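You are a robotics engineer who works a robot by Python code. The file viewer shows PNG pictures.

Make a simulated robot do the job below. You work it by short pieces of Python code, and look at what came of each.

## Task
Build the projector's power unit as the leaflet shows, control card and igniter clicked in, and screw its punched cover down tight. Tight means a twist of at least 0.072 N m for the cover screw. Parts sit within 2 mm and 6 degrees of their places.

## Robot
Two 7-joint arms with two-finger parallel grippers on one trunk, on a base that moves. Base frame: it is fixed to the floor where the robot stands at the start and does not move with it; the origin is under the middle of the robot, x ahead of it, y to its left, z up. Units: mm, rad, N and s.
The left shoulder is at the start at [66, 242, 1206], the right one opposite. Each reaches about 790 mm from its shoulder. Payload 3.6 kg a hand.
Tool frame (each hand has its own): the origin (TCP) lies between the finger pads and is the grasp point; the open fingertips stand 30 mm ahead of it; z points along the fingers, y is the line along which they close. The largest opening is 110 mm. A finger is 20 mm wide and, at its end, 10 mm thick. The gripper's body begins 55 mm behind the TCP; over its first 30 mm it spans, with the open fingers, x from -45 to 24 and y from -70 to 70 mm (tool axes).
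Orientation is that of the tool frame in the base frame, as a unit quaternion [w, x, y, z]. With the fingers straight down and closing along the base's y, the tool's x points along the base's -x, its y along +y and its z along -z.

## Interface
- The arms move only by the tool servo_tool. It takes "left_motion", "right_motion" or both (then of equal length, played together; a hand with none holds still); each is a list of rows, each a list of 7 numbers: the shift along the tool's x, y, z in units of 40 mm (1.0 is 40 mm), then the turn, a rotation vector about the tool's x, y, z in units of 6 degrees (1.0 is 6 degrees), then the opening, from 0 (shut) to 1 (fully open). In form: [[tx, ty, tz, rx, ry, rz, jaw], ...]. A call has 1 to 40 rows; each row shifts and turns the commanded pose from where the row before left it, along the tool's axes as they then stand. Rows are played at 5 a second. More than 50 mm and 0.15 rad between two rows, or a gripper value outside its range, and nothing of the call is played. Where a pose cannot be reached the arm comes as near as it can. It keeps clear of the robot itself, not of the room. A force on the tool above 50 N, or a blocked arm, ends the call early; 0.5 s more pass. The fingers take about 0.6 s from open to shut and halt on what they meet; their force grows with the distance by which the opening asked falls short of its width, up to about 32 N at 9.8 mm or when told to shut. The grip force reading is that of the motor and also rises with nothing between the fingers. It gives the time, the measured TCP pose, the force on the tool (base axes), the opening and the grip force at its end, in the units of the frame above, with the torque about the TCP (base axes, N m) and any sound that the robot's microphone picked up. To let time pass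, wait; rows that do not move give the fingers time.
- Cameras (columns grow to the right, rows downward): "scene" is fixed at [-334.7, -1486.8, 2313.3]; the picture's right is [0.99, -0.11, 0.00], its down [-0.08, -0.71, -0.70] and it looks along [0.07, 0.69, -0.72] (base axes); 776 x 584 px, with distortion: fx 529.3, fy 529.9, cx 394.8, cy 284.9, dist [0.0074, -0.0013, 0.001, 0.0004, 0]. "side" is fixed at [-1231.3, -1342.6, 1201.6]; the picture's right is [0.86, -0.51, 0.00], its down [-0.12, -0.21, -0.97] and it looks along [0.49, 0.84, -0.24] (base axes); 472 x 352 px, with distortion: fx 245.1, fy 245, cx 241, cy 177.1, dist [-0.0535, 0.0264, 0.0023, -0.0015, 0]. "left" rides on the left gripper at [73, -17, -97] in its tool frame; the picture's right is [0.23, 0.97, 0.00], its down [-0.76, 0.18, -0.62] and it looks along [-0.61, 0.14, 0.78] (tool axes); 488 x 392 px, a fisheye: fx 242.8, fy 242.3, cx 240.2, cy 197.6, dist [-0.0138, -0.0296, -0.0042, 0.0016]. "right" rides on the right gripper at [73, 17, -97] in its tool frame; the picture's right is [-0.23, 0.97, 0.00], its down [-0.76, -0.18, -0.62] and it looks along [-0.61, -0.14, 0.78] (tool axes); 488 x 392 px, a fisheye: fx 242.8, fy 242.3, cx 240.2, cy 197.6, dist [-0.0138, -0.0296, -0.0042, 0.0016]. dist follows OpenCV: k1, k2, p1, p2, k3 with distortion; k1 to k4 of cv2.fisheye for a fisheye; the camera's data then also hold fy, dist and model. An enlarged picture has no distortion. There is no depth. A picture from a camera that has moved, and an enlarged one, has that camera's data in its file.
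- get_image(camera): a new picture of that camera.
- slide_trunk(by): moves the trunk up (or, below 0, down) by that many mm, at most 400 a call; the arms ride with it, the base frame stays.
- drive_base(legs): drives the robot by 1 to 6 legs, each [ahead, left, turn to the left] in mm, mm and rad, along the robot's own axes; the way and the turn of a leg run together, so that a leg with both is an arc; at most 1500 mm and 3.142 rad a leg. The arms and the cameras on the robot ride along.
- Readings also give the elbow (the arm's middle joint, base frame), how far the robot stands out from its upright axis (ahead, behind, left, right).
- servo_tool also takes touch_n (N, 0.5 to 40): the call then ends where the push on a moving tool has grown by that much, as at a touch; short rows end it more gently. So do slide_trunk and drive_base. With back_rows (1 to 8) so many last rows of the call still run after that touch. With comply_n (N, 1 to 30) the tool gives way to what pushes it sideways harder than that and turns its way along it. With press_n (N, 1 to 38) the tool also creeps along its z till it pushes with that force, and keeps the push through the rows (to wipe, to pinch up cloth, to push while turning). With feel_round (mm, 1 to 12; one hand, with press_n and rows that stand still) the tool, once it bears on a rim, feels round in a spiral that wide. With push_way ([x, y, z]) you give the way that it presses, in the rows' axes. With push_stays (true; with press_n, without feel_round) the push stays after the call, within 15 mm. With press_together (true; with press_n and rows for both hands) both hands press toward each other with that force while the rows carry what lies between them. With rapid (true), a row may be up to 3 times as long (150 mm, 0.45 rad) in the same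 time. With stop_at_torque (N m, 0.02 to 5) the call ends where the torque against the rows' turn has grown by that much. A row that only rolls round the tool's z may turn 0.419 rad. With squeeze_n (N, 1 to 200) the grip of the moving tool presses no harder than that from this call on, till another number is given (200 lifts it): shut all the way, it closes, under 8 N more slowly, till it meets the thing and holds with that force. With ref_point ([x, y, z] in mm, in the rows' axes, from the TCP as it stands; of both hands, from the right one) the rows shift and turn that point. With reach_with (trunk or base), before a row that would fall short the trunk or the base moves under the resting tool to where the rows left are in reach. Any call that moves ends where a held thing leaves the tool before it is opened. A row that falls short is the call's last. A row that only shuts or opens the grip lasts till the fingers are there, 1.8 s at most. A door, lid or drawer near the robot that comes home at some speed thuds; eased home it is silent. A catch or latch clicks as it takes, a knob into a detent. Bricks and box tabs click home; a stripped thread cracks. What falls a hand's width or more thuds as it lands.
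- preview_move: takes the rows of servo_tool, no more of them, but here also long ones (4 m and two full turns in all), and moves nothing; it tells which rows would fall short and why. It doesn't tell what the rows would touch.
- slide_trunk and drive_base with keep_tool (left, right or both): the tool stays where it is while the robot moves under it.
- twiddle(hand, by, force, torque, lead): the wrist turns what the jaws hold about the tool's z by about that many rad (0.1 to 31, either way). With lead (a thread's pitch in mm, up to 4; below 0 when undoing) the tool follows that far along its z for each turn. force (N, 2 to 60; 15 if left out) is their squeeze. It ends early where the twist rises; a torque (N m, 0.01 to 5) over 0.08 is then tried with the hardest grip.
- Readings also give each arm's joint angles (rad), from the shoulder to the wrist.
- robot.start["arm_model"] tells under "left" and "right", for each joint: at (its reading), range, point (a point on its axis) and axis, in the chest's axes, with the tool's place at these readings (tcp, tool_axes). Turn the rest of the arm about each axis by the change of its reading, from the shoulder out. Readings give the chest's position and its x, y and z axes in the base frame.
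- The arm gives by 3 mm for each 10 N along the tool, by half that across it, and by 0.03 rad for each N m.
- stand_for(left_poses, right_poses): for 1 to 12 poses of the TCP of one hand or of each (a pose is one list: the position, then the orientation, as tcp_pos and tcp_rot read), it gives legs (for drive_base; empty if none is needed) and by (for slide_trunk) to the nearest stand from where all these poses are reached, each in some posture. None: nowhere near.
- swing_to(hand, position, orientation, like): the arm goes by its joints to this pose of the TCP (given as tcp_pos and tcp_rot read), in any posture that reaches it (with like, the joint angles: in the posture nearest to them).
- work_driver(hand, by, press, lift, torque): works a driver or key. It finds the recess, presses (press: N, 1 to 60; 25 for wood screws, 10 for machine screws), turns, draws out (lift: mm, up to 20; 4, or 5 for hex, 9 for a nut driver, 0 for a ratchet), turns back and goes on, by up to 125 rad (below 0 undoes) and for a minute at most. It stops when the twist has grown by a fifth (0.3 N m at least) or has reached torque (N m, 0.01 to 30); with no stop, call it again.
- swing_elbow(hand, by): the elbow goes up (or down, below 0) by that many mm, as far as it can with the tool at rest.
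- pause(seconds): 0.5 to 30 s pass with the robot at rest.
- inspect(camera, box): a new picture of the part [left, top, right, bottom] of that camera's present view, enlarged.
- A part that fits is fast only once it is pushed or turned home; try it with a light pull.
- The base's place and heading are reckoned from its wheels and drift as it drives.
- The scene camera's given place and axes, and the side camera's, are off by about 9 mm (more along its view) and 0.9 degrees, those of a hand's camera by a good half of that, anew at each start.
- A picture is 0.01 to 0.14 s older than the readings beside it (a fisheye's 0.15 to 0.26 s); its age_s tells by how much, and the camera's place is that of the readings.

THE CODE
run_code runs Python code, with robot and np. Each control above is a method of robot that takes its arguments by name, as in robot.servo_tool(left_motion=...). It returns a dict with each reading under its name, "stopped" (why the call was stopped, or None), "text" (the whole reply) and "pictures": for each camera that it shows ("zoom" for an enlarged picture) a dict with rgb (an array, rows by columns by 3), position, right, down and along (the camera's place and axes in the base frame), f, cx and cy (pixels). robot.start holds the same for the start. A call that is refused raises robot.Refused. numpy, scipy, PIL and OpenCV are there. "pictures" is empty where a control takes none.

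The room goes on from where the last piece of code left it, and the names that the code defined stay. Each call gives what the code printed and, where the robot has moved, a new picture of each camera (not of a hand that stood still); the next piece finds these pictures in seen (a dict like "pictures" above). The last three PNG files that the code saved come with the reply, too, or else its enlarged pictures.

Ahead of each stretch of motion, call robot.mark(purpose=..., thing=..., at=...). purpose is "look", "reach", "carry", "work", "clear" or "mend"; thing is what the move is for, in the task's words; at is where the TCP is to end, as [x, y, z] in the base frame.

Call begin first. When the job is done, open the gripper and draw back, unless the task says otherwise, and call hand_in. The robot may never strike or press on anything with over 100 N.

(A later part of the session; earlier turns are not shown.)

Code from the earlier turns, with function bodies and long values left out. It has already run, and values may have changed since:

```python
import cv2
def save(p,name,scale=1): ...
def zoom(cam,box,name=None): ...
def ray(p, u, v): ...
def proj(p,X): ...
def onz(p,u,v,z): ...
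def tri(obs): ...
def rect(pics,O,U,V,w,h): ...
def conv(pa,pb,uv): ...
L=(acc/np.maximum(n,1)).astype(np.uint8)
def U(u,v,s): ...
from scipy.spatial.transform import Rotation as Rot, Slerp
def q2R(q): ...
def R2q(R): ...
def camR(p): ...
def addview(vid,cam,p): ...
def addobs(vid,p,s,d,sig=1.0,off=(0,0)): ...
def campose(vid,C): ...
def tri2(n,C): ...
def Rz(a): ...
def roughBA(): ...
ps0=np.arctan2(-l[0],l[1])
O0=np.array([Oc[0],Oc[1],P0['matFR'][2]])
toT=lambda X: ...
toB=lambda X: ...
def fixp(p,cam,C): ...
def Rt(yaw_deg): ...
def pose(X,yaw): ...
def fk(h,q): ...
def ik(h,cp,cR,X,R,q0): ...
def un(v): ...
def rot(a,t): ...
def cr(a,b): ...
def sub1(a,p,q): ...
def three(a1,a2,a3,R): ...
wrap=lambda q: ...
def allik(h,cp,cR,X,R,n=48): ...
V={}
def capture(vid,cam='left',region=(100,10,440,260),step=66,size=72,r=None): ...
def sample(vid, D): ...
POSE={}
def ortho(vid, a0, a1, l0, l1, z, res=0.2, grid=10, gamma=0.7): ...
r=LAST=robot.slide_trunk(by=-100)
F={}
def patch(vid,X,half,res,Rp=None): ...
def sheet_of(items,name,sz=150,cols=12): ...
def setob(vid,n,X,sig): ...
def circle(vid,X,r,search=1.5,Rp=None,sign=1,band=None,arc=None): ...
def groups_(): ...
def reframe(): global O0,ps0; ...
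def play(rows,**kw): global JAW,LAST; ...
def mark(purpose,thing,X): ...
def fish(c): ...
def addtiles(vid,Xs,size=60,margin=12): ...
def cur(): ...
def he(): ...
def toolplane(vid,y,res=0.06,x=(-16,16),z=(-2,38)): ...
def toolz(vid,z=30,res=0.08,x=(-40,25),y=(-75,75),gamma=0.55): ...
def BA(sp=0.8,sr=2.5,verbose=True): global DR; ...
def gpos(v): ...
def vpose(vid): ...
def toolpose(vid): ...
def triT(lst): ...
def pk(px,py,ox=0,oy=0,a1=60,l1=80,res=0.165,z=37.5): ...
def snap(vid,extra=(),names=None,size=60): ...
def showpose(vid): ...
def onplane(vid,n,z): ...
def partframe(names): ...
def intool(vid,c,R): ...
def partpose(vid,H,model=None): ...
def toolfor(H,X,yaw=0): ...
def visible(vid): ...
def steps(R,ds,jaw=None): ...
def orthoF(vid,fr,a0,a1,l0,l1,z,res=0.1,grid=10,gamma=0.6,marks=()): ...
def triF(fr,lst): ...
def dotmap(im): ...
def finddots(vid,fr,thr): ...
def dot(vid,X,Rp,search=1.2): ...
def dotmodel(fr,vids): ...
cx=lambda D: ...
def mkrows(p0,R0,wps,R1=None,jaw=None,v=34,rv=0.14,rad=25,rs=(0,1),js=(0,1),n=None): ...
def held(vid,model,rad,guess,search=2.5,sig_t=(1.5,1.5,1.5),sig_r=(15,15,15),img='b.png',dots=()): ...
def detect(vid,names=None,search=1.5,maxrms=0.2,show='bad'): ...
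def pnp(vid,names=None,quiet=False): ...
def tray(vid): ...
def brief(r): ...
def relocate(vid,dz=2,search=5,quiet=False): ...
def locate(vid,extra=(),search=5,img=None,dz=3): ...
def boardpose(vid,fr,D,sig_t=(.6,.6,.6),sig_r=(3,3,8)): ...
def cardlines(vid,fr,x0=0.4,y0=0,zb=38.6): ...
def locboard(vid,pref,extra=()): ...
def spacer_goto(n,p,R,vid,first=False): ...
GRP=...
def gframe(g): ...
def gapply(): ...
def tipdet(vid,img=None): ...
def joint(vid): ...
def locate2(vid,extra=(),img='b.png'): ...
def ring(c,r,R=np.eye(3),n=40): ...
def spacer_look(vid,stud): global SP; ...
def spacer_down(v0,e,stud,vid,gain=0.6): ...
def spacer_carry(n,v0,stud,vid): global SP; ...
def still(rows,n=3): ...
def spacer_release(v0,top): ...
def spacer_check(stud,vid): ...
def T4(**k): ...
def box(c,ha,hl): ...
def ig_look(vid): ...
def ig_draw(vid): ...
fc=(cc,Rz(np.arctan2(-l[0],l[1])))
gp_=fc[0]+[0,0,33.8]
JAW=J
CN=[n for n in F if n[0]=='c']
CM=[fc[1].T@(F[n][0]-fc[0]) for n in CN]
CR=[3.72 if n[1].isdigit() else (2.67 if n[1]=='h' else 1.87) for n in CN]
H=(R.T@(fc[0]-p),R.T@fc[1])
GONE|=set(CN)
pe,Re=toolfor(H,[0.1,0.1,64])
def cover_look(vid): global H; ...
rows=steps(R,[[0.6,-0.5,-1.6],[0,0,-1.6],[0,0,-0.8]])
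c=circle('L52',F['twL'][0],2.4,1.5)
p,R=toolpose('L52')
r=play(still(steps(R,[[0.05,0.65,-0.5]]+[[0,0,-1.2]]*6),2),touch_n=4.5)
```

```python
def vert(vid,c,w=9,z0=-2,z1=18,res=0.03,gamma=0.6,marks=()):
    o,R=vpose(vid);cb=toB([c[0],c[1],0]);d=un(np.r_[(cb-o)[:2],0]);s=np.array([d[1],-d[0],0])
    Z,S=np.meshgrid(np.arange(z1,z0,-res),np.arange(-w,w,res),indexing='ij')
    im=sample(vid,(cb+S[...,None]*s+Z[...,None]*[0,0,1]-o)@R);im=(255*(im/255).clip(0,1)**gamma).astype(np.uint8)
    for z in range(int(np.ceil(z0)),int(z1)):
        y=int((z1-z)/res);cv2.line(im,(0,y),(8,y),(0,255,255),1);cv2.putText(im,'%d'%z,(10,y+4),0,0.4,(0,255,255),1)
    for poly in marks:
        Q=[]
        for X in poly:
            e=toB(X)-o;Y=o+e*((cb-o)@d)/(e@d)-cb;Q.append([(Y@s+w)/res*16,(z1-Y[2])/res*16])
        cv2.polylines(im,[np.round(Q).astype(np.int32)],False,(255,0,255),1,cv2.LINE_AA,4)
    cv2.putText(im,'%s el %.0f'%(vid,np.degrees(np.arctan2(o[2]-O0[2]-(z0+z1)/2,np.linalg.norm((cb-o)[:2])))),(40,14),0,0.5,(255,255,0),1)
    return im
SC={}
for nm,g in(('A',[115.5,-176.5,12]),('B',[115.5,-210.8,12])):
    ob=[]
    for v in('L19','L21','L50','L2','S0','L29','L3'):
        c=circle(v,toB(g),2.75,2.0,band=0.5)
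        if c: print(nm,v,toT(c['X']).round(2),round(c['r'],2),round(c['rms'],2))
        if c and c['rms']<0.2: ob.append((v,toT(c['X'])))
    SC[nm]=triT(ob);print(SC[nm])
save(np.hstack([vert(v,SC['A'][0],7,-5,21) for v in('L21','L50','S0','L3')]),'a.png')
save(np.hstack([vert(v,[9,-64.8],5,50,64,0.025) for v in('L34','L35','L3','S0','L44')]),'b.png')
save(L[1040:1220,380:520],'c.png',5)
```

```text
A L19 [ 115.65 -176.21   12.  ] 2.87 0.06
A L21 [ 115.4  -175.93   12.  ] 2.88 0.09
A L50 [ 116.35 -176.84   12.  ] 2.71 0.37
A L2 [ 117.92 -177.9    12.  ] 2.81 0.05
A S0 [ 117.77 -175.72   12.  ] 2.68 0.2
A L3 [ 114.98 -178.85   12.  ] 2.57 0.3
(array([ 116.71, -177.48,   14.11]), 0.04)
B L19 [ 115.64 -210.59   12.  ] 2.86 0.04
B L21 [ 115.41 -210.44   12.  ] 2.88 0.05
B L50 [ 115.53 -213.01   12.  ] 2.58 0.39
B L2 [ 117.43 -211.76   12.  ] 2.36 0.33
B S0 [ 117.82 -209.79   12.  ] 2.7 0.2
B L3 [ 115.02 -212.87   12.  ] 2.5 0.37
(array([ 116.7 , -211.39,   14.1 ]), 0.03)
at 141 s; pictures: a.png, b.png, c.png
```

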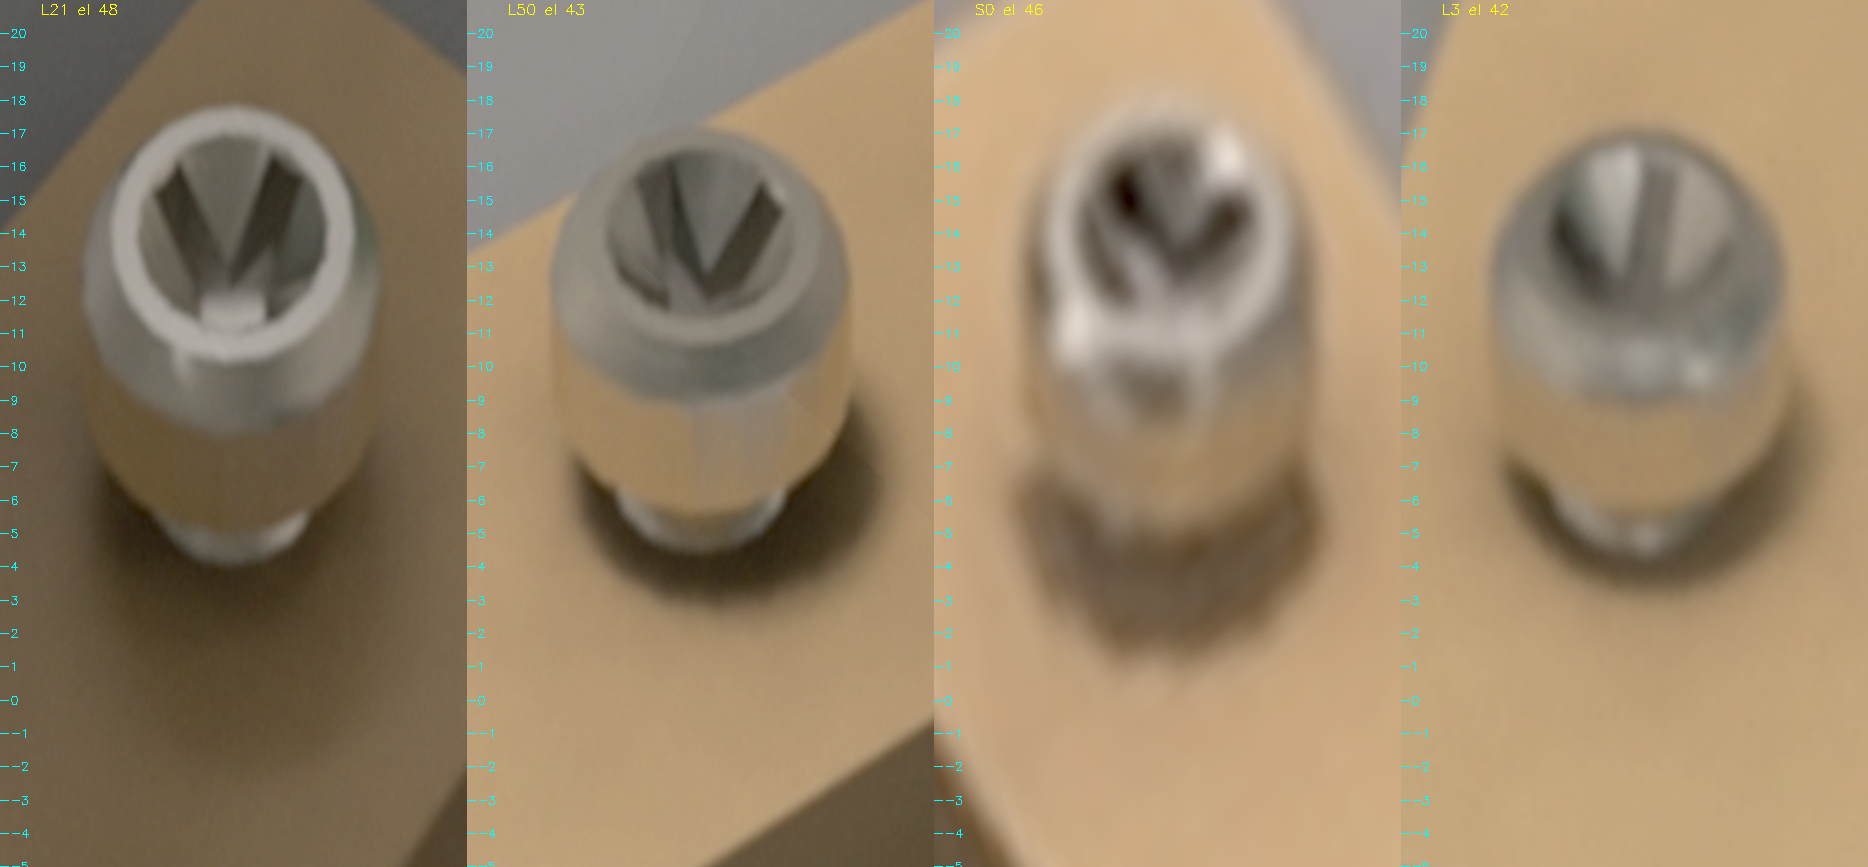

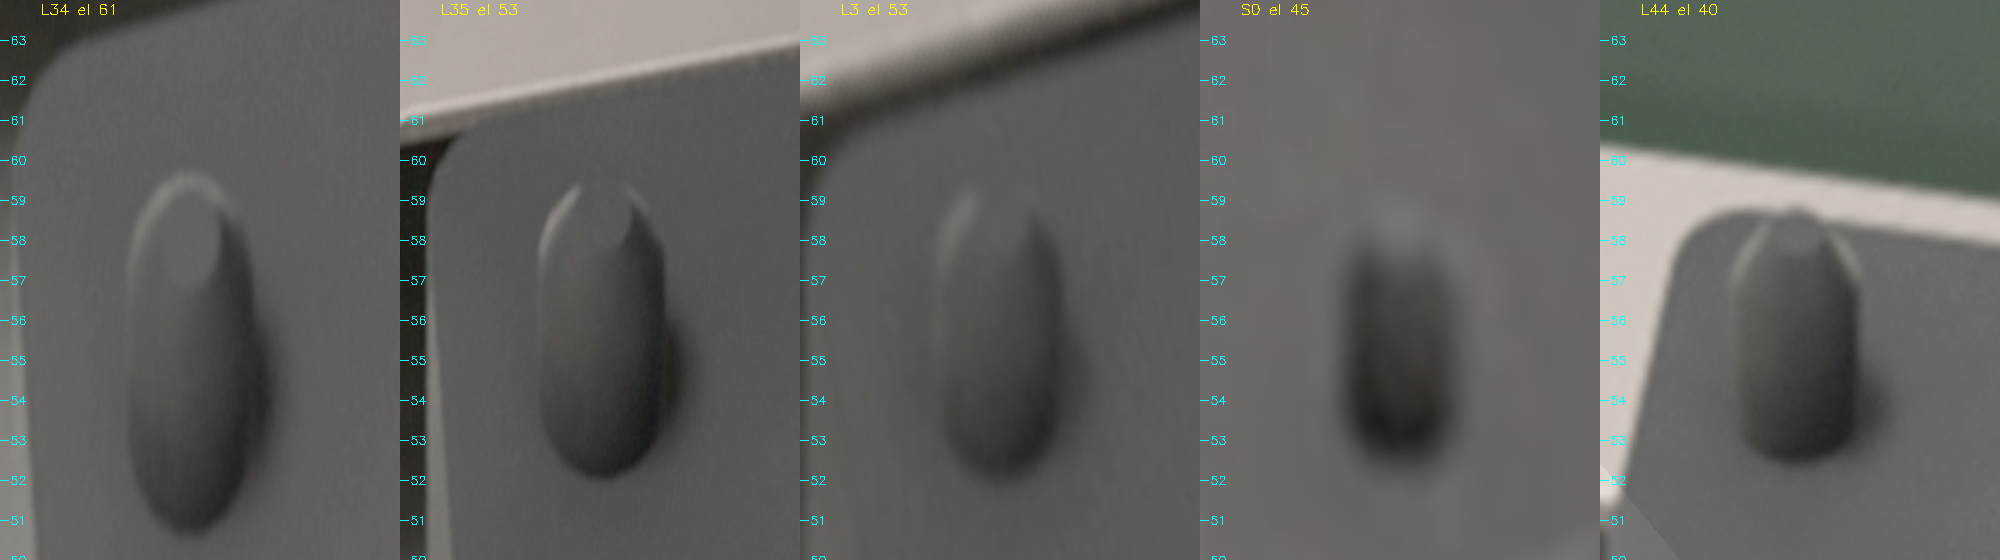

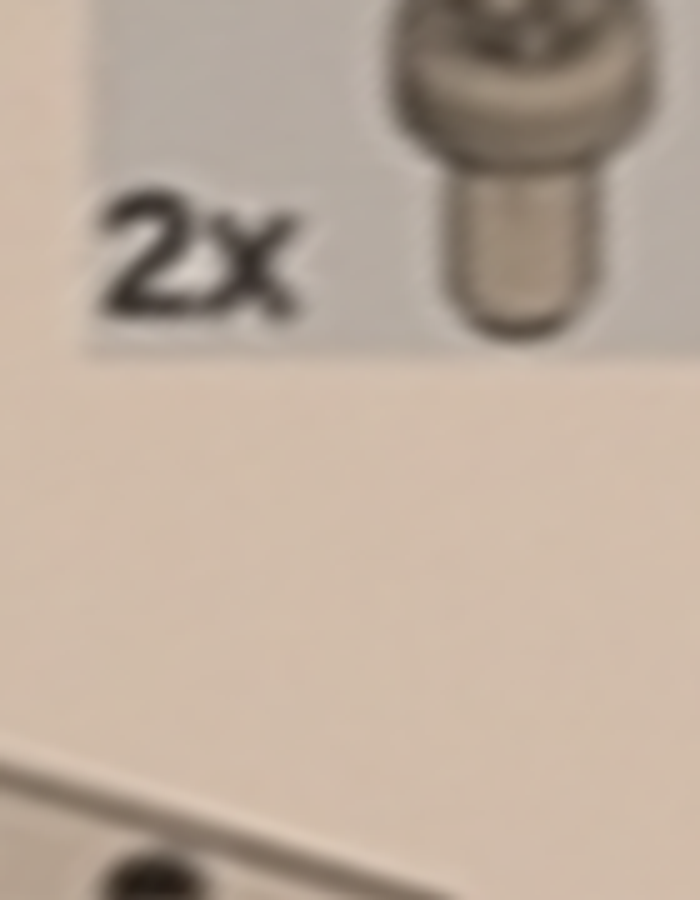

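```python
o,R=vpose('L53');POSE['L53']=(o+Rz(ps0)@[-0.7,0.17,0.1],R)
GRP['cv']=dict(model=dict(zip(CN,CM)),x=np.array([0.02,-0.2,-3.0]),z=55.2);GONE|={n for n in F if n.startswith('dg')}|{'tFL','tFR','tBL','tBR','twL','twR'};GONE-=set(CN);del GRP['gr'];gapply()
for n,rr in zip(CN,CR): F[n][1]=rr
F['scA']=[toB(SC['A'][0]),2.8];F['scB']=[toB(SC['B'][0]),2.8]
p,R=toolpose('L53');gp_=F['scA'][0]+[0,0,26.6]
J=JAW;JAW=14/110
rows=mkrows(p,R,[p+[0,0,34],np.r_[gp_[:2],O0[2]+100],gp_+[0,0,1.0]],Rt(0),jaw=19/110,rad=(14,24),v=32,js=(0.25,0.4),rs=(0.12,0.88));JAW=J
pv=robot.preview_move(left_motion=rows)['text'];print(pv)
mark('clear','punched cover',p+[0,0,34])
r=play([[0,0,0,0,0,0,14/110]])
def pathcheck(p,R,rows):
    out=[]
    for w in rows: p=p+R@np.array(w[:3])*40;R=R@Rot.from_rotvec(np.radians(6)*np.array(w[3:6])).as_matrix();out.append(toT(p).round(0))
    return np.array(out)
def screw_look(vid,n):
    p,R=cur();snap(vid,[F[n][0],p+R@[10,0,30]],names=['scA','scB'],size=50);ns=visible(vid);addtiles(vid,[F[k][0] for k in ns])
    o,R=vpose(vid);POSE[vid]=(o+[0,-0.5,1],R);detect(vid,ns,search=3);pnp(vid,quiet=True);it=detect(vid,ns,search=1,show='all');pnp(vid)
    p,R=showpose(vid);d=R.T@(F[n][0]-p);print('screw top in tool',d)
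    save(toolz(vid,z=float(d[2]),x=(-16,20),y=(-22,22),res=0.05),'a.png');return d
if pv.startswith('every'):
    mark('reach','cover screw',gp_)
    r=play(still(rows))
    d=screw_look('L54','scA')
```

```text
every row is in reach
t 141.3 T [ 0.2  0.9 88. ] yaw,tilt [-90.14   0.11  -0.23] F [ 0.  -0.1 -0.2] M [0.01, 0.03, 0.0] gap 14.2 0.0 q [1.815, 0.787, -1.581, 2.32, 2.187, -1.895, 0.567] chest 1105.7 stopped None []
t 145.4 T [ 116.1 -178.3   41.5] yaw,tilt [ 0.08 -0.15 -0.12] F [ 0.9 -0.1 -0.4] M [0.01, -0.03, 0.02] gap 17.6 0.2 q [1.923, 0.091, -1.874, 1.497, 2.164, -1.532, 1.815] chest 1105.6 stopped None []
L54 {'scA': 0.04, 'scB': 0.07} n 3 med 0.04 max 0.07 dev [-1.6 -0.2  0.9 -1.   1.4 -0.8] tip sd [0.16 0.06 0.25]
L54 tool [ 114.58 -179.02   42.16] yaw,tilt l,tilt a [ 0.17 -0.2  -0.07]
screw top in tool [-2.033  1.573 28.053]
at 145 s; pictures: scene, left, side, a.png
```

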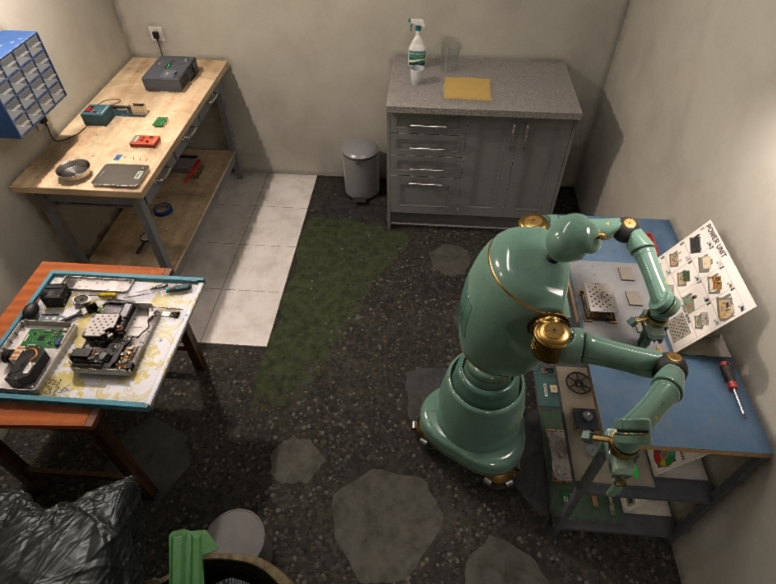

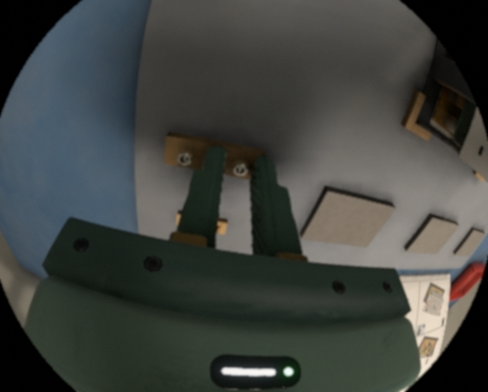

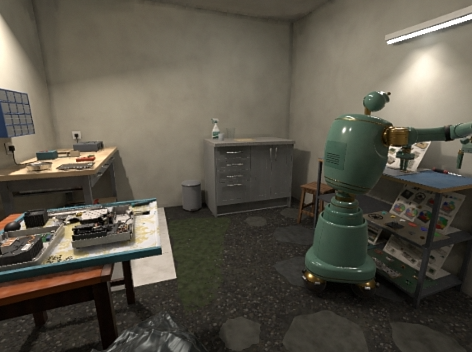

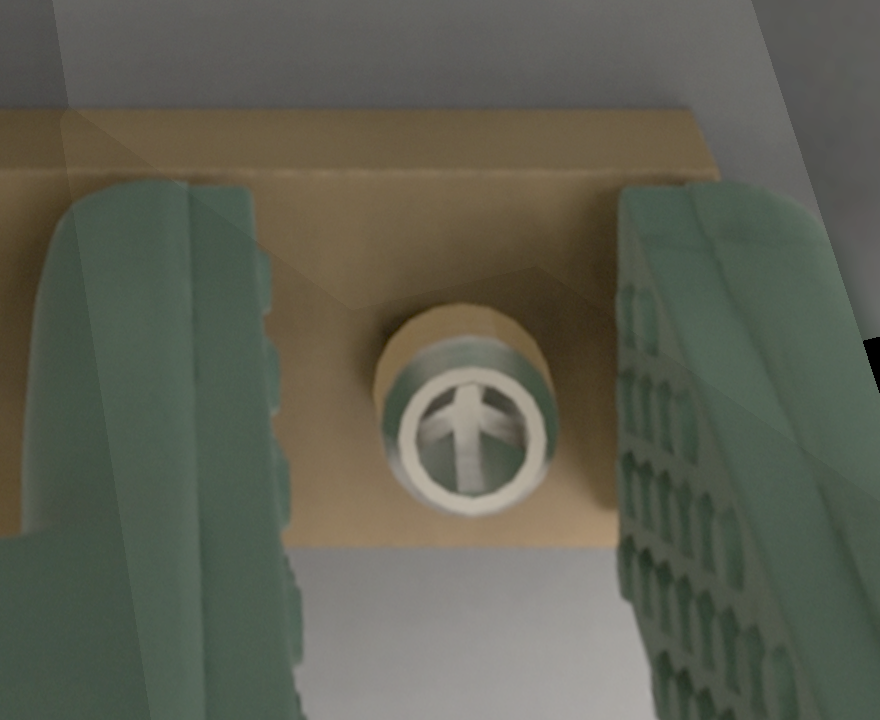

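```python
def trow(x=0,y=0,z=0,rz=0,jaw=None): return [float(x)/40,float(y)/40,float(z)/40,0,0,float(rz)/6,JAW if jaw is None else jaw]
r=play(still([trow(d[0]*0.8,d[1]*0.8,d[2]-26.5)]))
d=screw_look('L55','scA')
```

```text
t 146.3 T [ 117.3 -176.4   39. ] yaw,tilt [ 0.   -0.07 -0.17] F [ 0.2  0.9 -0.3] M [0.02, 0.0, 0.0] gap 17.6 0.0 q [1.92, 0.096, -1.874, 1.497, 2.161, -1.531, 1.81] chest 1105.6 stopped None []
L55 {'scA': 0.06, 'scB': 0.06} n 3 med 0.06 max 0.06 dev [-1.8 -0.2  1.1 -1.5  2.1 -1.9] tip sd [0.16 0.07 0.26]
L55 tool [ 115.93 -177.12   40.52] yaw,tilt l,tilt a [ 0.16 -0.15 -0.12]
screw top in tool [-0.715 -0.303 26.408]
at 146 s; pictures: scene, side, a.png
```

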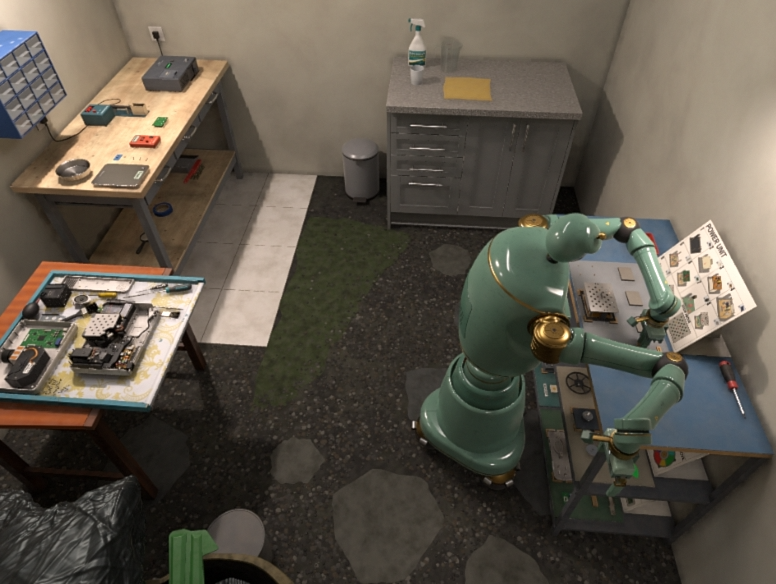

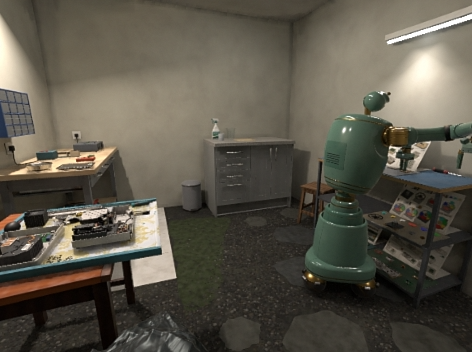

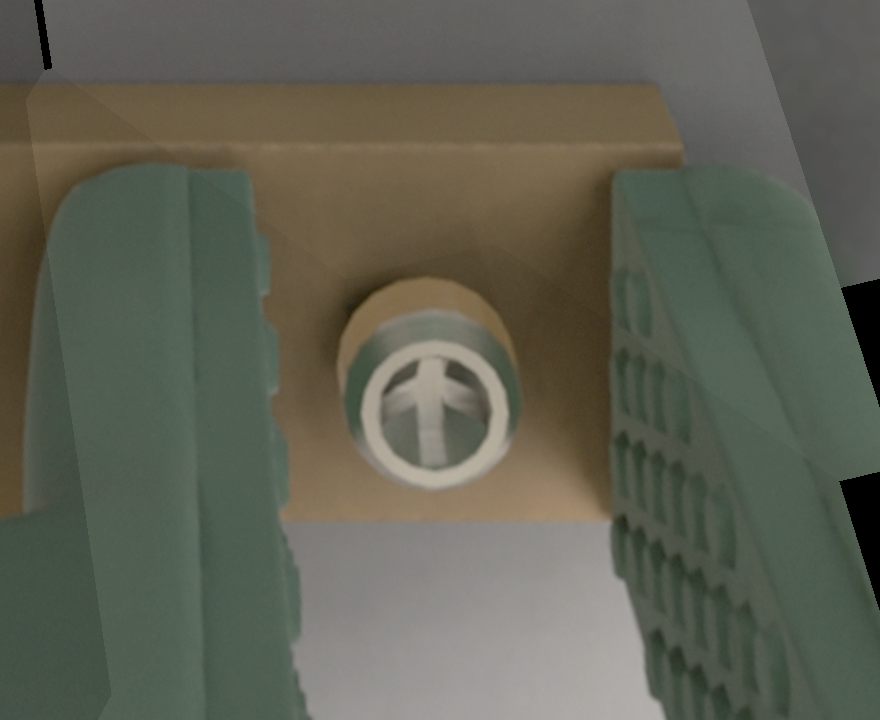

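```python
r=play(still([trow(jaw=0)],1),squeeze_n=24)
assert 6<r['left_finger_gap']<10
mark('carry','cover screw',toB([0,-64.8,90]))
r=play(still([trow(z=-2),trow(z=-5),trow(z=-8),trow(z=-6)],2))
SW=np.array([-0.7,0.1,26.4])
def screw_in_hand(vid):
    global SW
    p,R=toolpose(vid);addtiles(vid,[p+R@SW,p+R@(SW+[0,0,12])],size=44,margin=14)
    c=circle(vid,p+R@SW,2.8,1.5,R);SW=R.T@(c['X']-p);print('screw top in tool',SW,round(c['r'],2),round(c['rms'],2))
snap('L56',names=['scB']);screw_in_hand('L56')
t_,Rh=he();Z,Y=np.meshgrid(np.arange(18,48,0.04),np.arange(-12,12,0.04),indexing='ij')
im=sample('L56',(np.stack([np.full_like(Z,SW[0]),Y,Z],-1)-t_)@Rh);im=(255*(im/255).clip(0,1)**0.5).astype(np.uint8);im[50::125,:20]=255
save(im,'a.png');save(toolz('L56',z=26.4,x=(-12,18),y=(-16,16),res=0.04),'b.png')
capture('S6',cam='scene',region=(625,325,661,361),step=36,size=36);POSE['S6']=POSE['S0'];save(V['S6']['tiles'][0],'c.png')
```

```text
t 147.3 T [ 118.  -176.2   39.4] yaw,tilt [ 0.06 -0.13 -0.12] F [1.2 0.6 2.4] M [0.01, -0.04, -0.01] gap 7.9 23.7 q [1.92, 0.094, -1.874, 1.492, 2.162, -1.532, 1.81] chest 1105.6 stopped None []
t 148.6 T [ 117.7 -176.5   60.5] yaw,tilt [-0.   -0.1  -0.13] F [0.1 1.1 1. ] M [-0.03, 0.02, -0.01] gap 7.9 23.3 q [1.96, 0.105, -1.859, 1.506, 2.211, -1.562, 1.815] chest 1105.5 stopped None []
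screw top in tool [ 0.25  0.18 26.4 ] 2.84 0.07
at 149 s; pictures: scene, left, side, a.png, b.png, c.png
```

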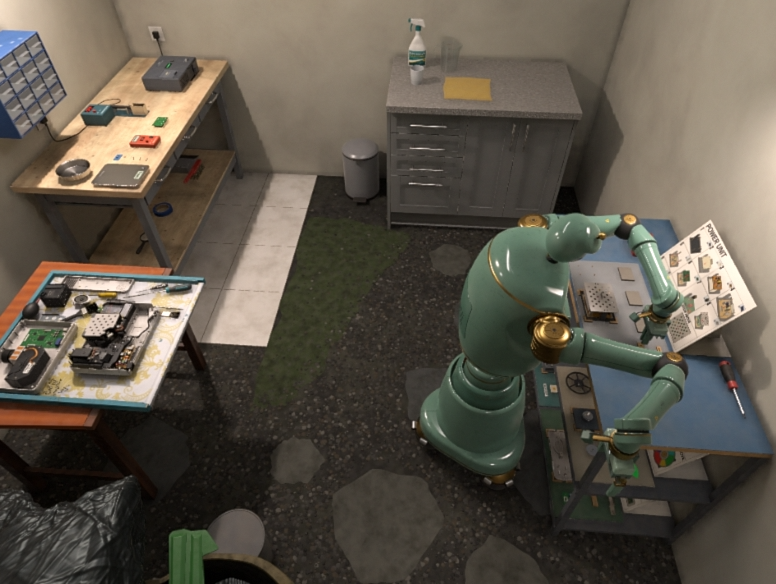

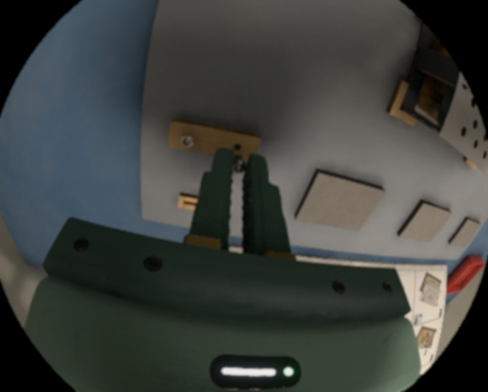

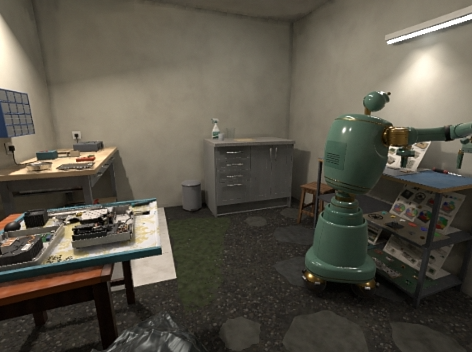

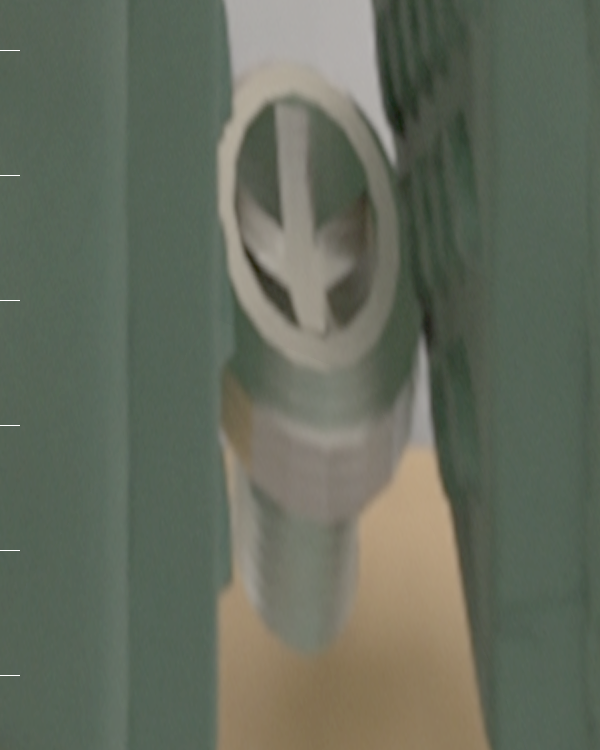

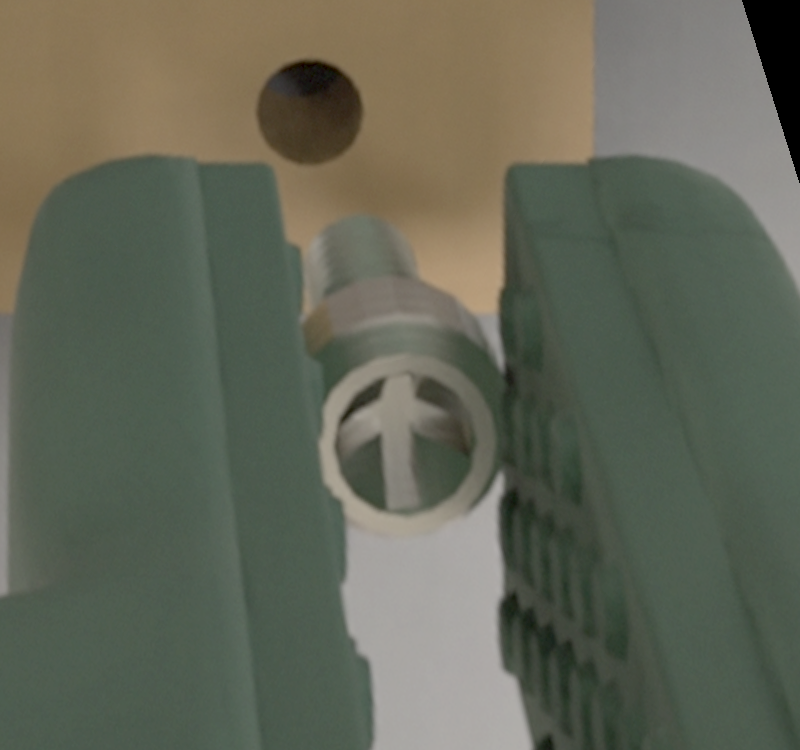

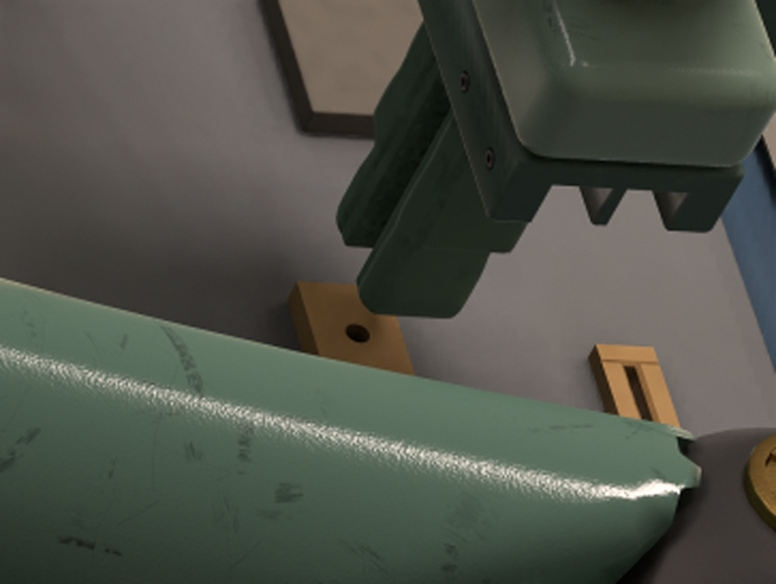

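```python
print(LAST['text'])
print(SW, GONE, JAW)
print({k:np.round(toT(v['X'] if isinstance(v,dict) else v[0]),2) for k,v in F.items() if k in ('chL','chR','scA','scB')})
```

```text
time: 148.6
left_tcp_pos: [652.8, -479.2, 885.8]
left_tcp_rot: [0.001, 0.091, 0.996, -0.001]
left_force: [0.3, 1.1, 1.0]
left_mean force: [-0.21, 0.02, 0.1]
left_wrist_torque: [-0.03, 0.02, -0.01]
left_finger_gap: 7.9
left_gripper_force: 23.3
left_joint angles: [1.96, 0.105, -1.859, 1.506, 2.211, -1.562, 1.815]
left_elbow: [614.9, -199.4, 1142.5]
right_tcp_pos: [294.3, -956.9, 992.6]
right_tcp_rot: [0.0, 0.09, 0.996, -0.001]
right_force: [0.2, 0.0, -0.8]
right_mean force: [-0.06, -0.33, 0.16]
right_wrist_torque: [-0.01, 0.01, 0.02]
right_finger_gap: 110.1
right_gripper_force: 0.0
right_joint angles: [1.852, 0.192, 1.314, 2.096, 0.632, 2.19, 0.061]
right_elbow: [502.4, -762.0, 1123.4]
left joints allow a turn about the tool's z of: [5.411, -1.745]
trunk travel left (down, up): [-220.0, 543.0]
robot x, y, heading: [162.8, -365.4, -0.186]
stands out: [554.0, 322.0, 310.0, 627.0]
chest position: [244.7, -380.6, 1105.5]
chest axes: [[0.9576, -0.175, -0.2291], [0.1798, 0.9837, 0.0002], [0.2253, -0.0414, 0.9734]]
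[ 0.25  0.18 26.4 ] {'dg14', 'dg38', 'spFL', 'dg34', 'do28', 'dg8', 'do31', 'dg20', 'dg4', 'do19', 'do18', 'dg22', 'do4', 'dg3', 'tBL', 'ib2', 'oBL', 'twR', 'dg9', 'dg6', 'do27', 'gFL', 'dg39', 'do12', 'dg29', 'dg35', 'dg24', 'do10', 'do2', 'do20', 'ib1', 'dg11', 'dg7', 'dg36', 'dg37', 'do9', 'dg12', 'pegspBR', 'pegspBL', 'dg27', 'tFR', 'oBR', 'dg0', 'dg10', 'do16', 'do15', 'do29', 'dg5', 'spBL', 'do23', 'do21', 'dg23', 'oFR', 'dg13', 'tor', 'spFR', 'dg18', 'dg31', 'pegspFR', 'do26', 'twL', 'do1', 'gBL', 'do5', 'dg25', 'do32', 'dg28', 'do33', 'dg17', 'oFL', 'dg2', 'tBR', 'shFL', 'do0', 'do8', 'shBR', 'do7', 'do25', 'dg32', 'shFR', 'dg33', 'dg19', 'spBR', 'do13', 'dg1', 'gBR', 'do14', 'dg16', 'do30', 'dg40', 'do24', 'dg26', 'do6', 'tFL', 'do35', 'dg41', 'gFR', 'do11', 'shBL', 'dg30', 'do22', 'dg21', 'do34', 'dg15', 'do17', 'do3'} 0
{'chL': array([ 0.21, 64.62, 55.2 ]), 'chR': array([ -0.17, -65.02,  55.2 ]), 'scA': array([ 116.71, -177.48,   14.11]), 'scB': array([ 116.7 , -211.39,   14.1 ])}
at 149 s; pictures: none, as the robot has not moved
```

```python
GONE.add('scA')
p=robot.get_image(camera='left')['pictures']['left'];save(p['rgb'],'a.png',2)
s=robot.get_image(camera='scene')['pictures']['scene']
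z=zoom('scene',[530,230,700,400],'b.png')
save(toolz('L56',z=26.4,x=(-16,20),y=(-22,22),res=0.05),'c.png')
```

```text
at 149 s; pictures: a.png, b.png, c.png
```

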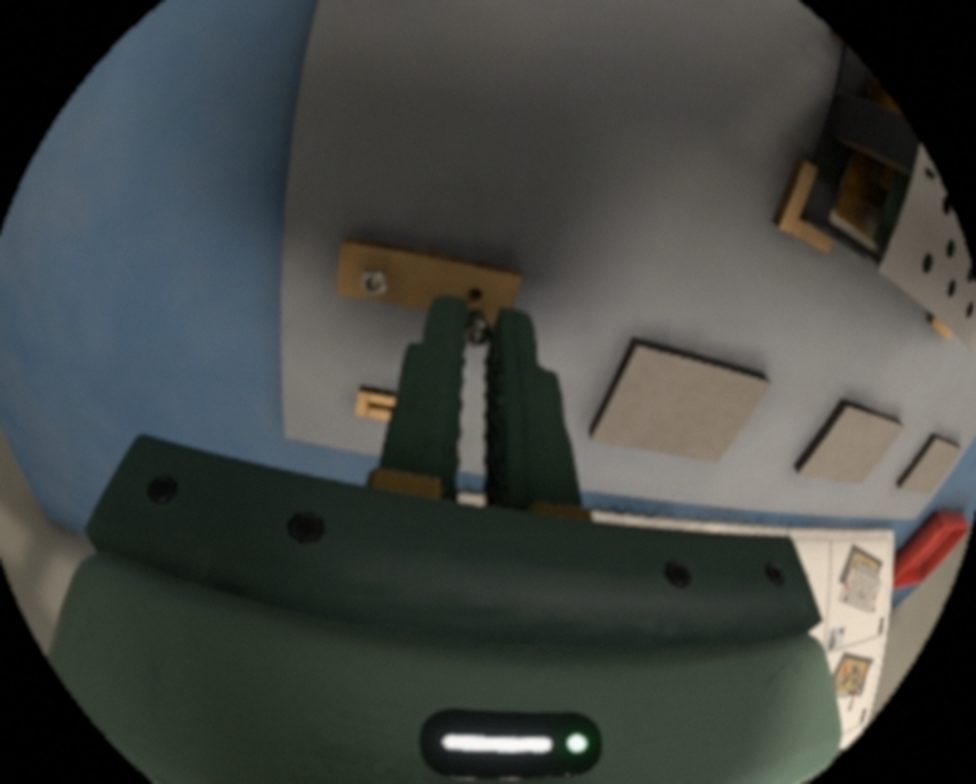

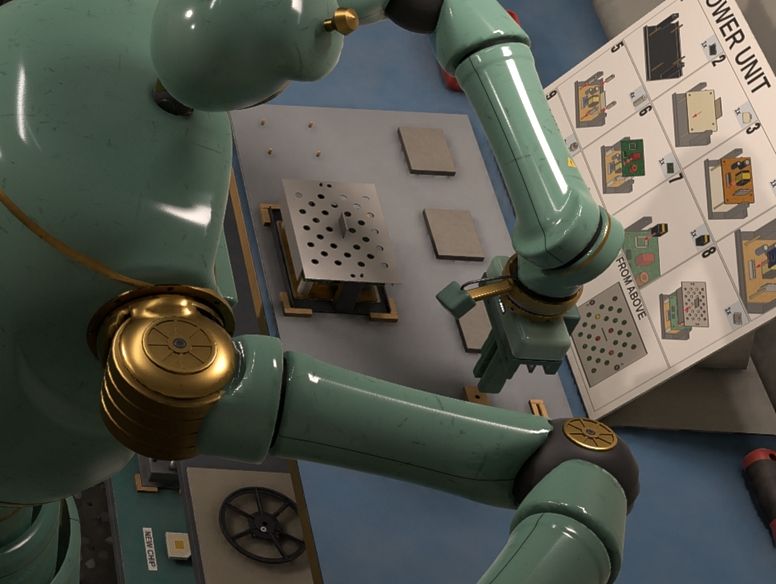

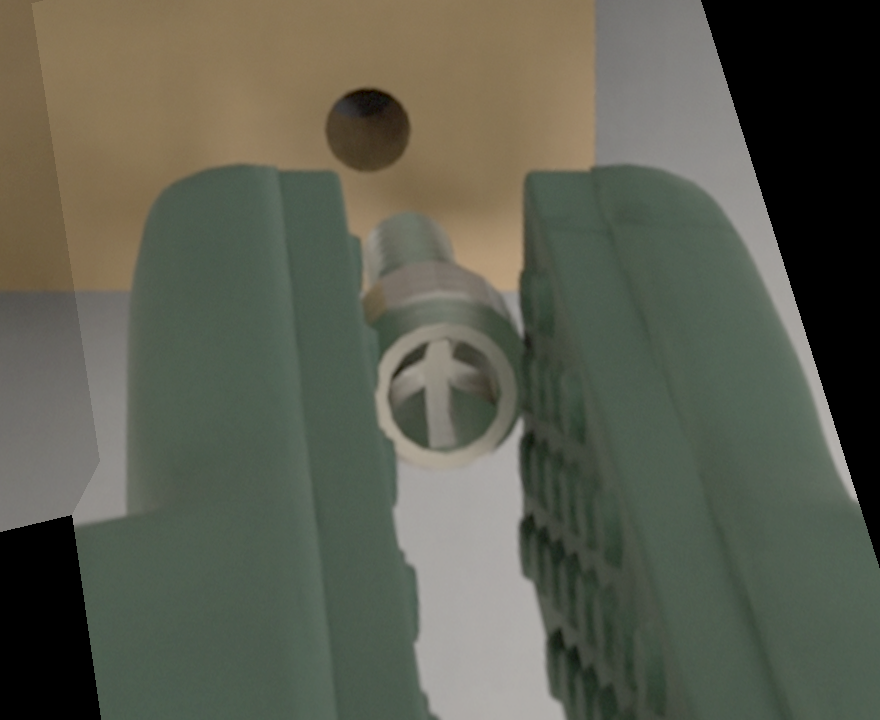

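```python
z=zoom('scene',[660,320,760,420],'a.png')
z=zoom('scene',[500,130,776,430],'b.png')
z=zoom('scene',[640,250,690,330],'c.png')
import os,glob
print(sorted(glob.glob('*.png')), os.getcwd())
print(list(V.keys()))
```

```text
['a.png', 'b.png', 'c.png'] /workdir/runs/start0
['L1', 'L2', 'S0', 'L0', 'R0', 'L3', 'S1', 'L4', 'L5', 'L6', 'L7', 'L8', 'L9', 'L10', 'L11', 'L12', 'L13', 'S2', 'L14', 'L15', 'L16', 'L17', 'L18', 'L19', 'S3', 'L20', 'L21', 'L22', 'L23', 'L24', 'L25', 'L26', 'L27', 'L28', 'L29', 'L30', 'L31', 'L32', 'L33', 'L34', 'L35', 'L36', 'L37', 'L38', 'L39', 'L40', 'L41', 'L42', 'L43', 'L44', 'L45', 'L46', 'S4', 'L47', 'L48', 'L49', 'L50', 'S5', 'L51', 'L52', 'L53', 'L54', 'L55', 'L56', 'S6']
at 149 s; pictures: a.png, b.png, c.png
```

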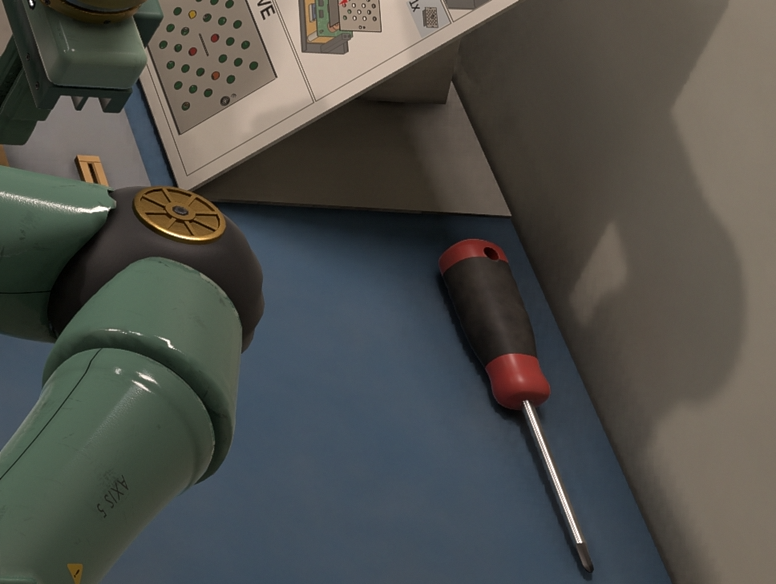

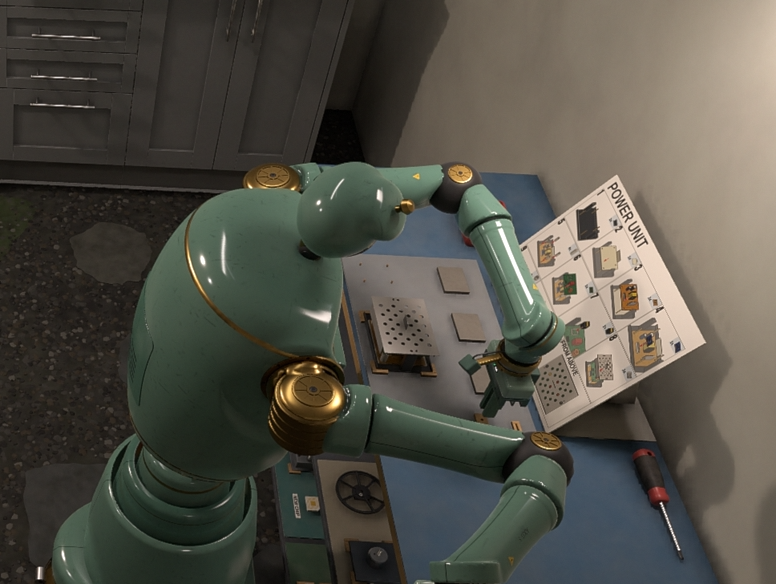

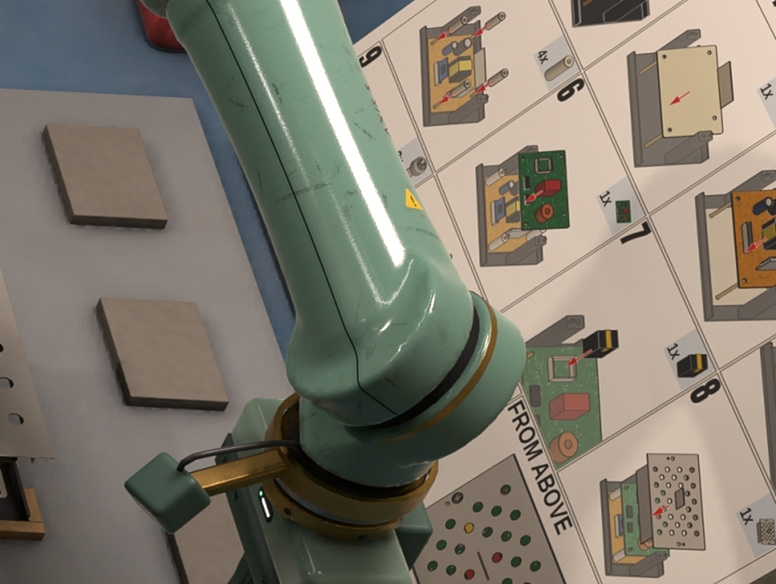

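```python
p,R=cur()
tgt=np.array([0.25,-64.8+0.5,103.0])
for yaw in (0,45):
    rows=mkrows(p,R,[toB([95,-155,114]),toB([tgt[0]+4,tgt[1]-4,114]),toB(tgt)],Rt(yaw),jaw=0,v=30,rad=[35,10])
    pv=robot.preview_move(left_motion=rows+[trow(rz=22.5)]*16)
    print(yaw,len(rows),pv['text'])
```

```text
0 9 left hand would fall short: row 25 (row 25: joint 6, 7 at its end (1 is at the shoulder); short by 2.0 mm and 0.332 rad; another posture of the arm reaches the last pose; with reach_with the robot looks for a place from which the rows are in reach)
45 10 every row is in reach
at 149 s; pictures: scene, side
```

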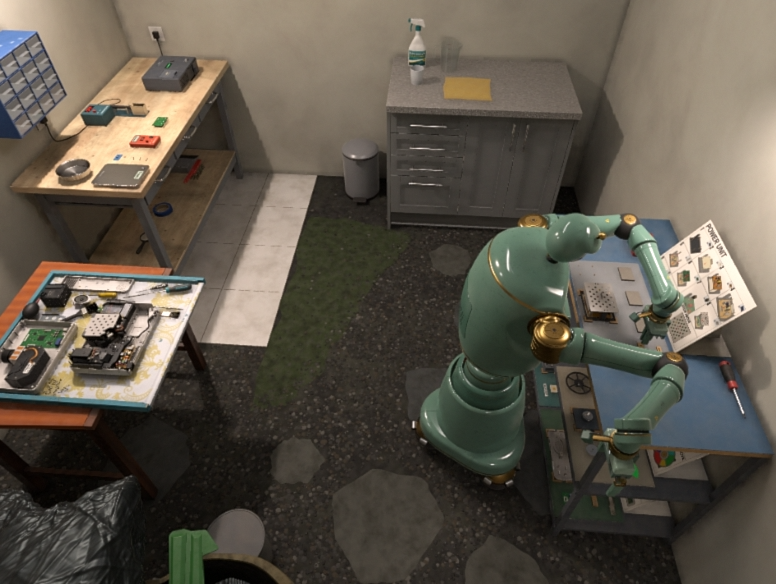

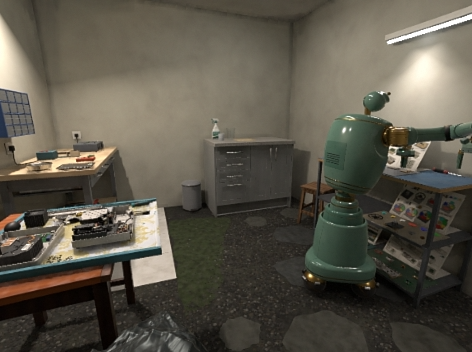

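```python
p,R=cur()
tgt=np.array([0.25,-64.8+0.5,102.5])
mark('carry','cover screw',toB(tgt))
rows=mkrows(p,R,[toB([95,-155,114]),toB([tgt[0]+4,tgt[1]-4,114]),toB(tgt)],Rt(25),jaw=0,v=28,rad=[35,10])
play(still(rows))
p,R=cur()
p,R=locate2('L57',[F['chR'][0],p+R@SW])
screw_in_hand('L57')
print('tip',toT(p+R@(SW+[0,0,13.8])).round(2),'hole',toT(F['chR'][0]).round(2),'tower',toT(F['twR'][0]).round(2))
save(toolz('L57',z=40,x=(-25,22),y=(-25,25),res=0.06),'a.png')
```

```text
t 151.3 T [  0.6 -62.  102.4] yaw,tilt [24.91  0.36  0.12] F [-1.3 -0.3 -0.2] M [-0.01, -0.01, 0.0] gap 7.9 24.0 q [2.255, 0.476, -1.979, 2.211, 2.208, -1.412, 2.442] chest 1105.6 stopped None []
L57 joint {} n 23 [0, 23] med 0.02 max 0.07 {'tray': array([-0.19,  0.14,  0.09]), 'cv': array([ 0.03, -0.18, -2.04])} sd [0.3  0.3  3.5  0.29 0.29 2.33]
L57 tool [  0.68 -64.37 103.84] yaw,tilt l,tilt a [24.88  0.31  0.19]
screw top in tool [ 0.267  0.177 26.4  ] 2.83 0.06
tip [  0.15 -64.19  63.64] hole [ -0.1  -64.99  55.2 ] tower [ -0.19 -64.67  54.  ]
at 151 s; pictures: scene, left, side, a.png
```

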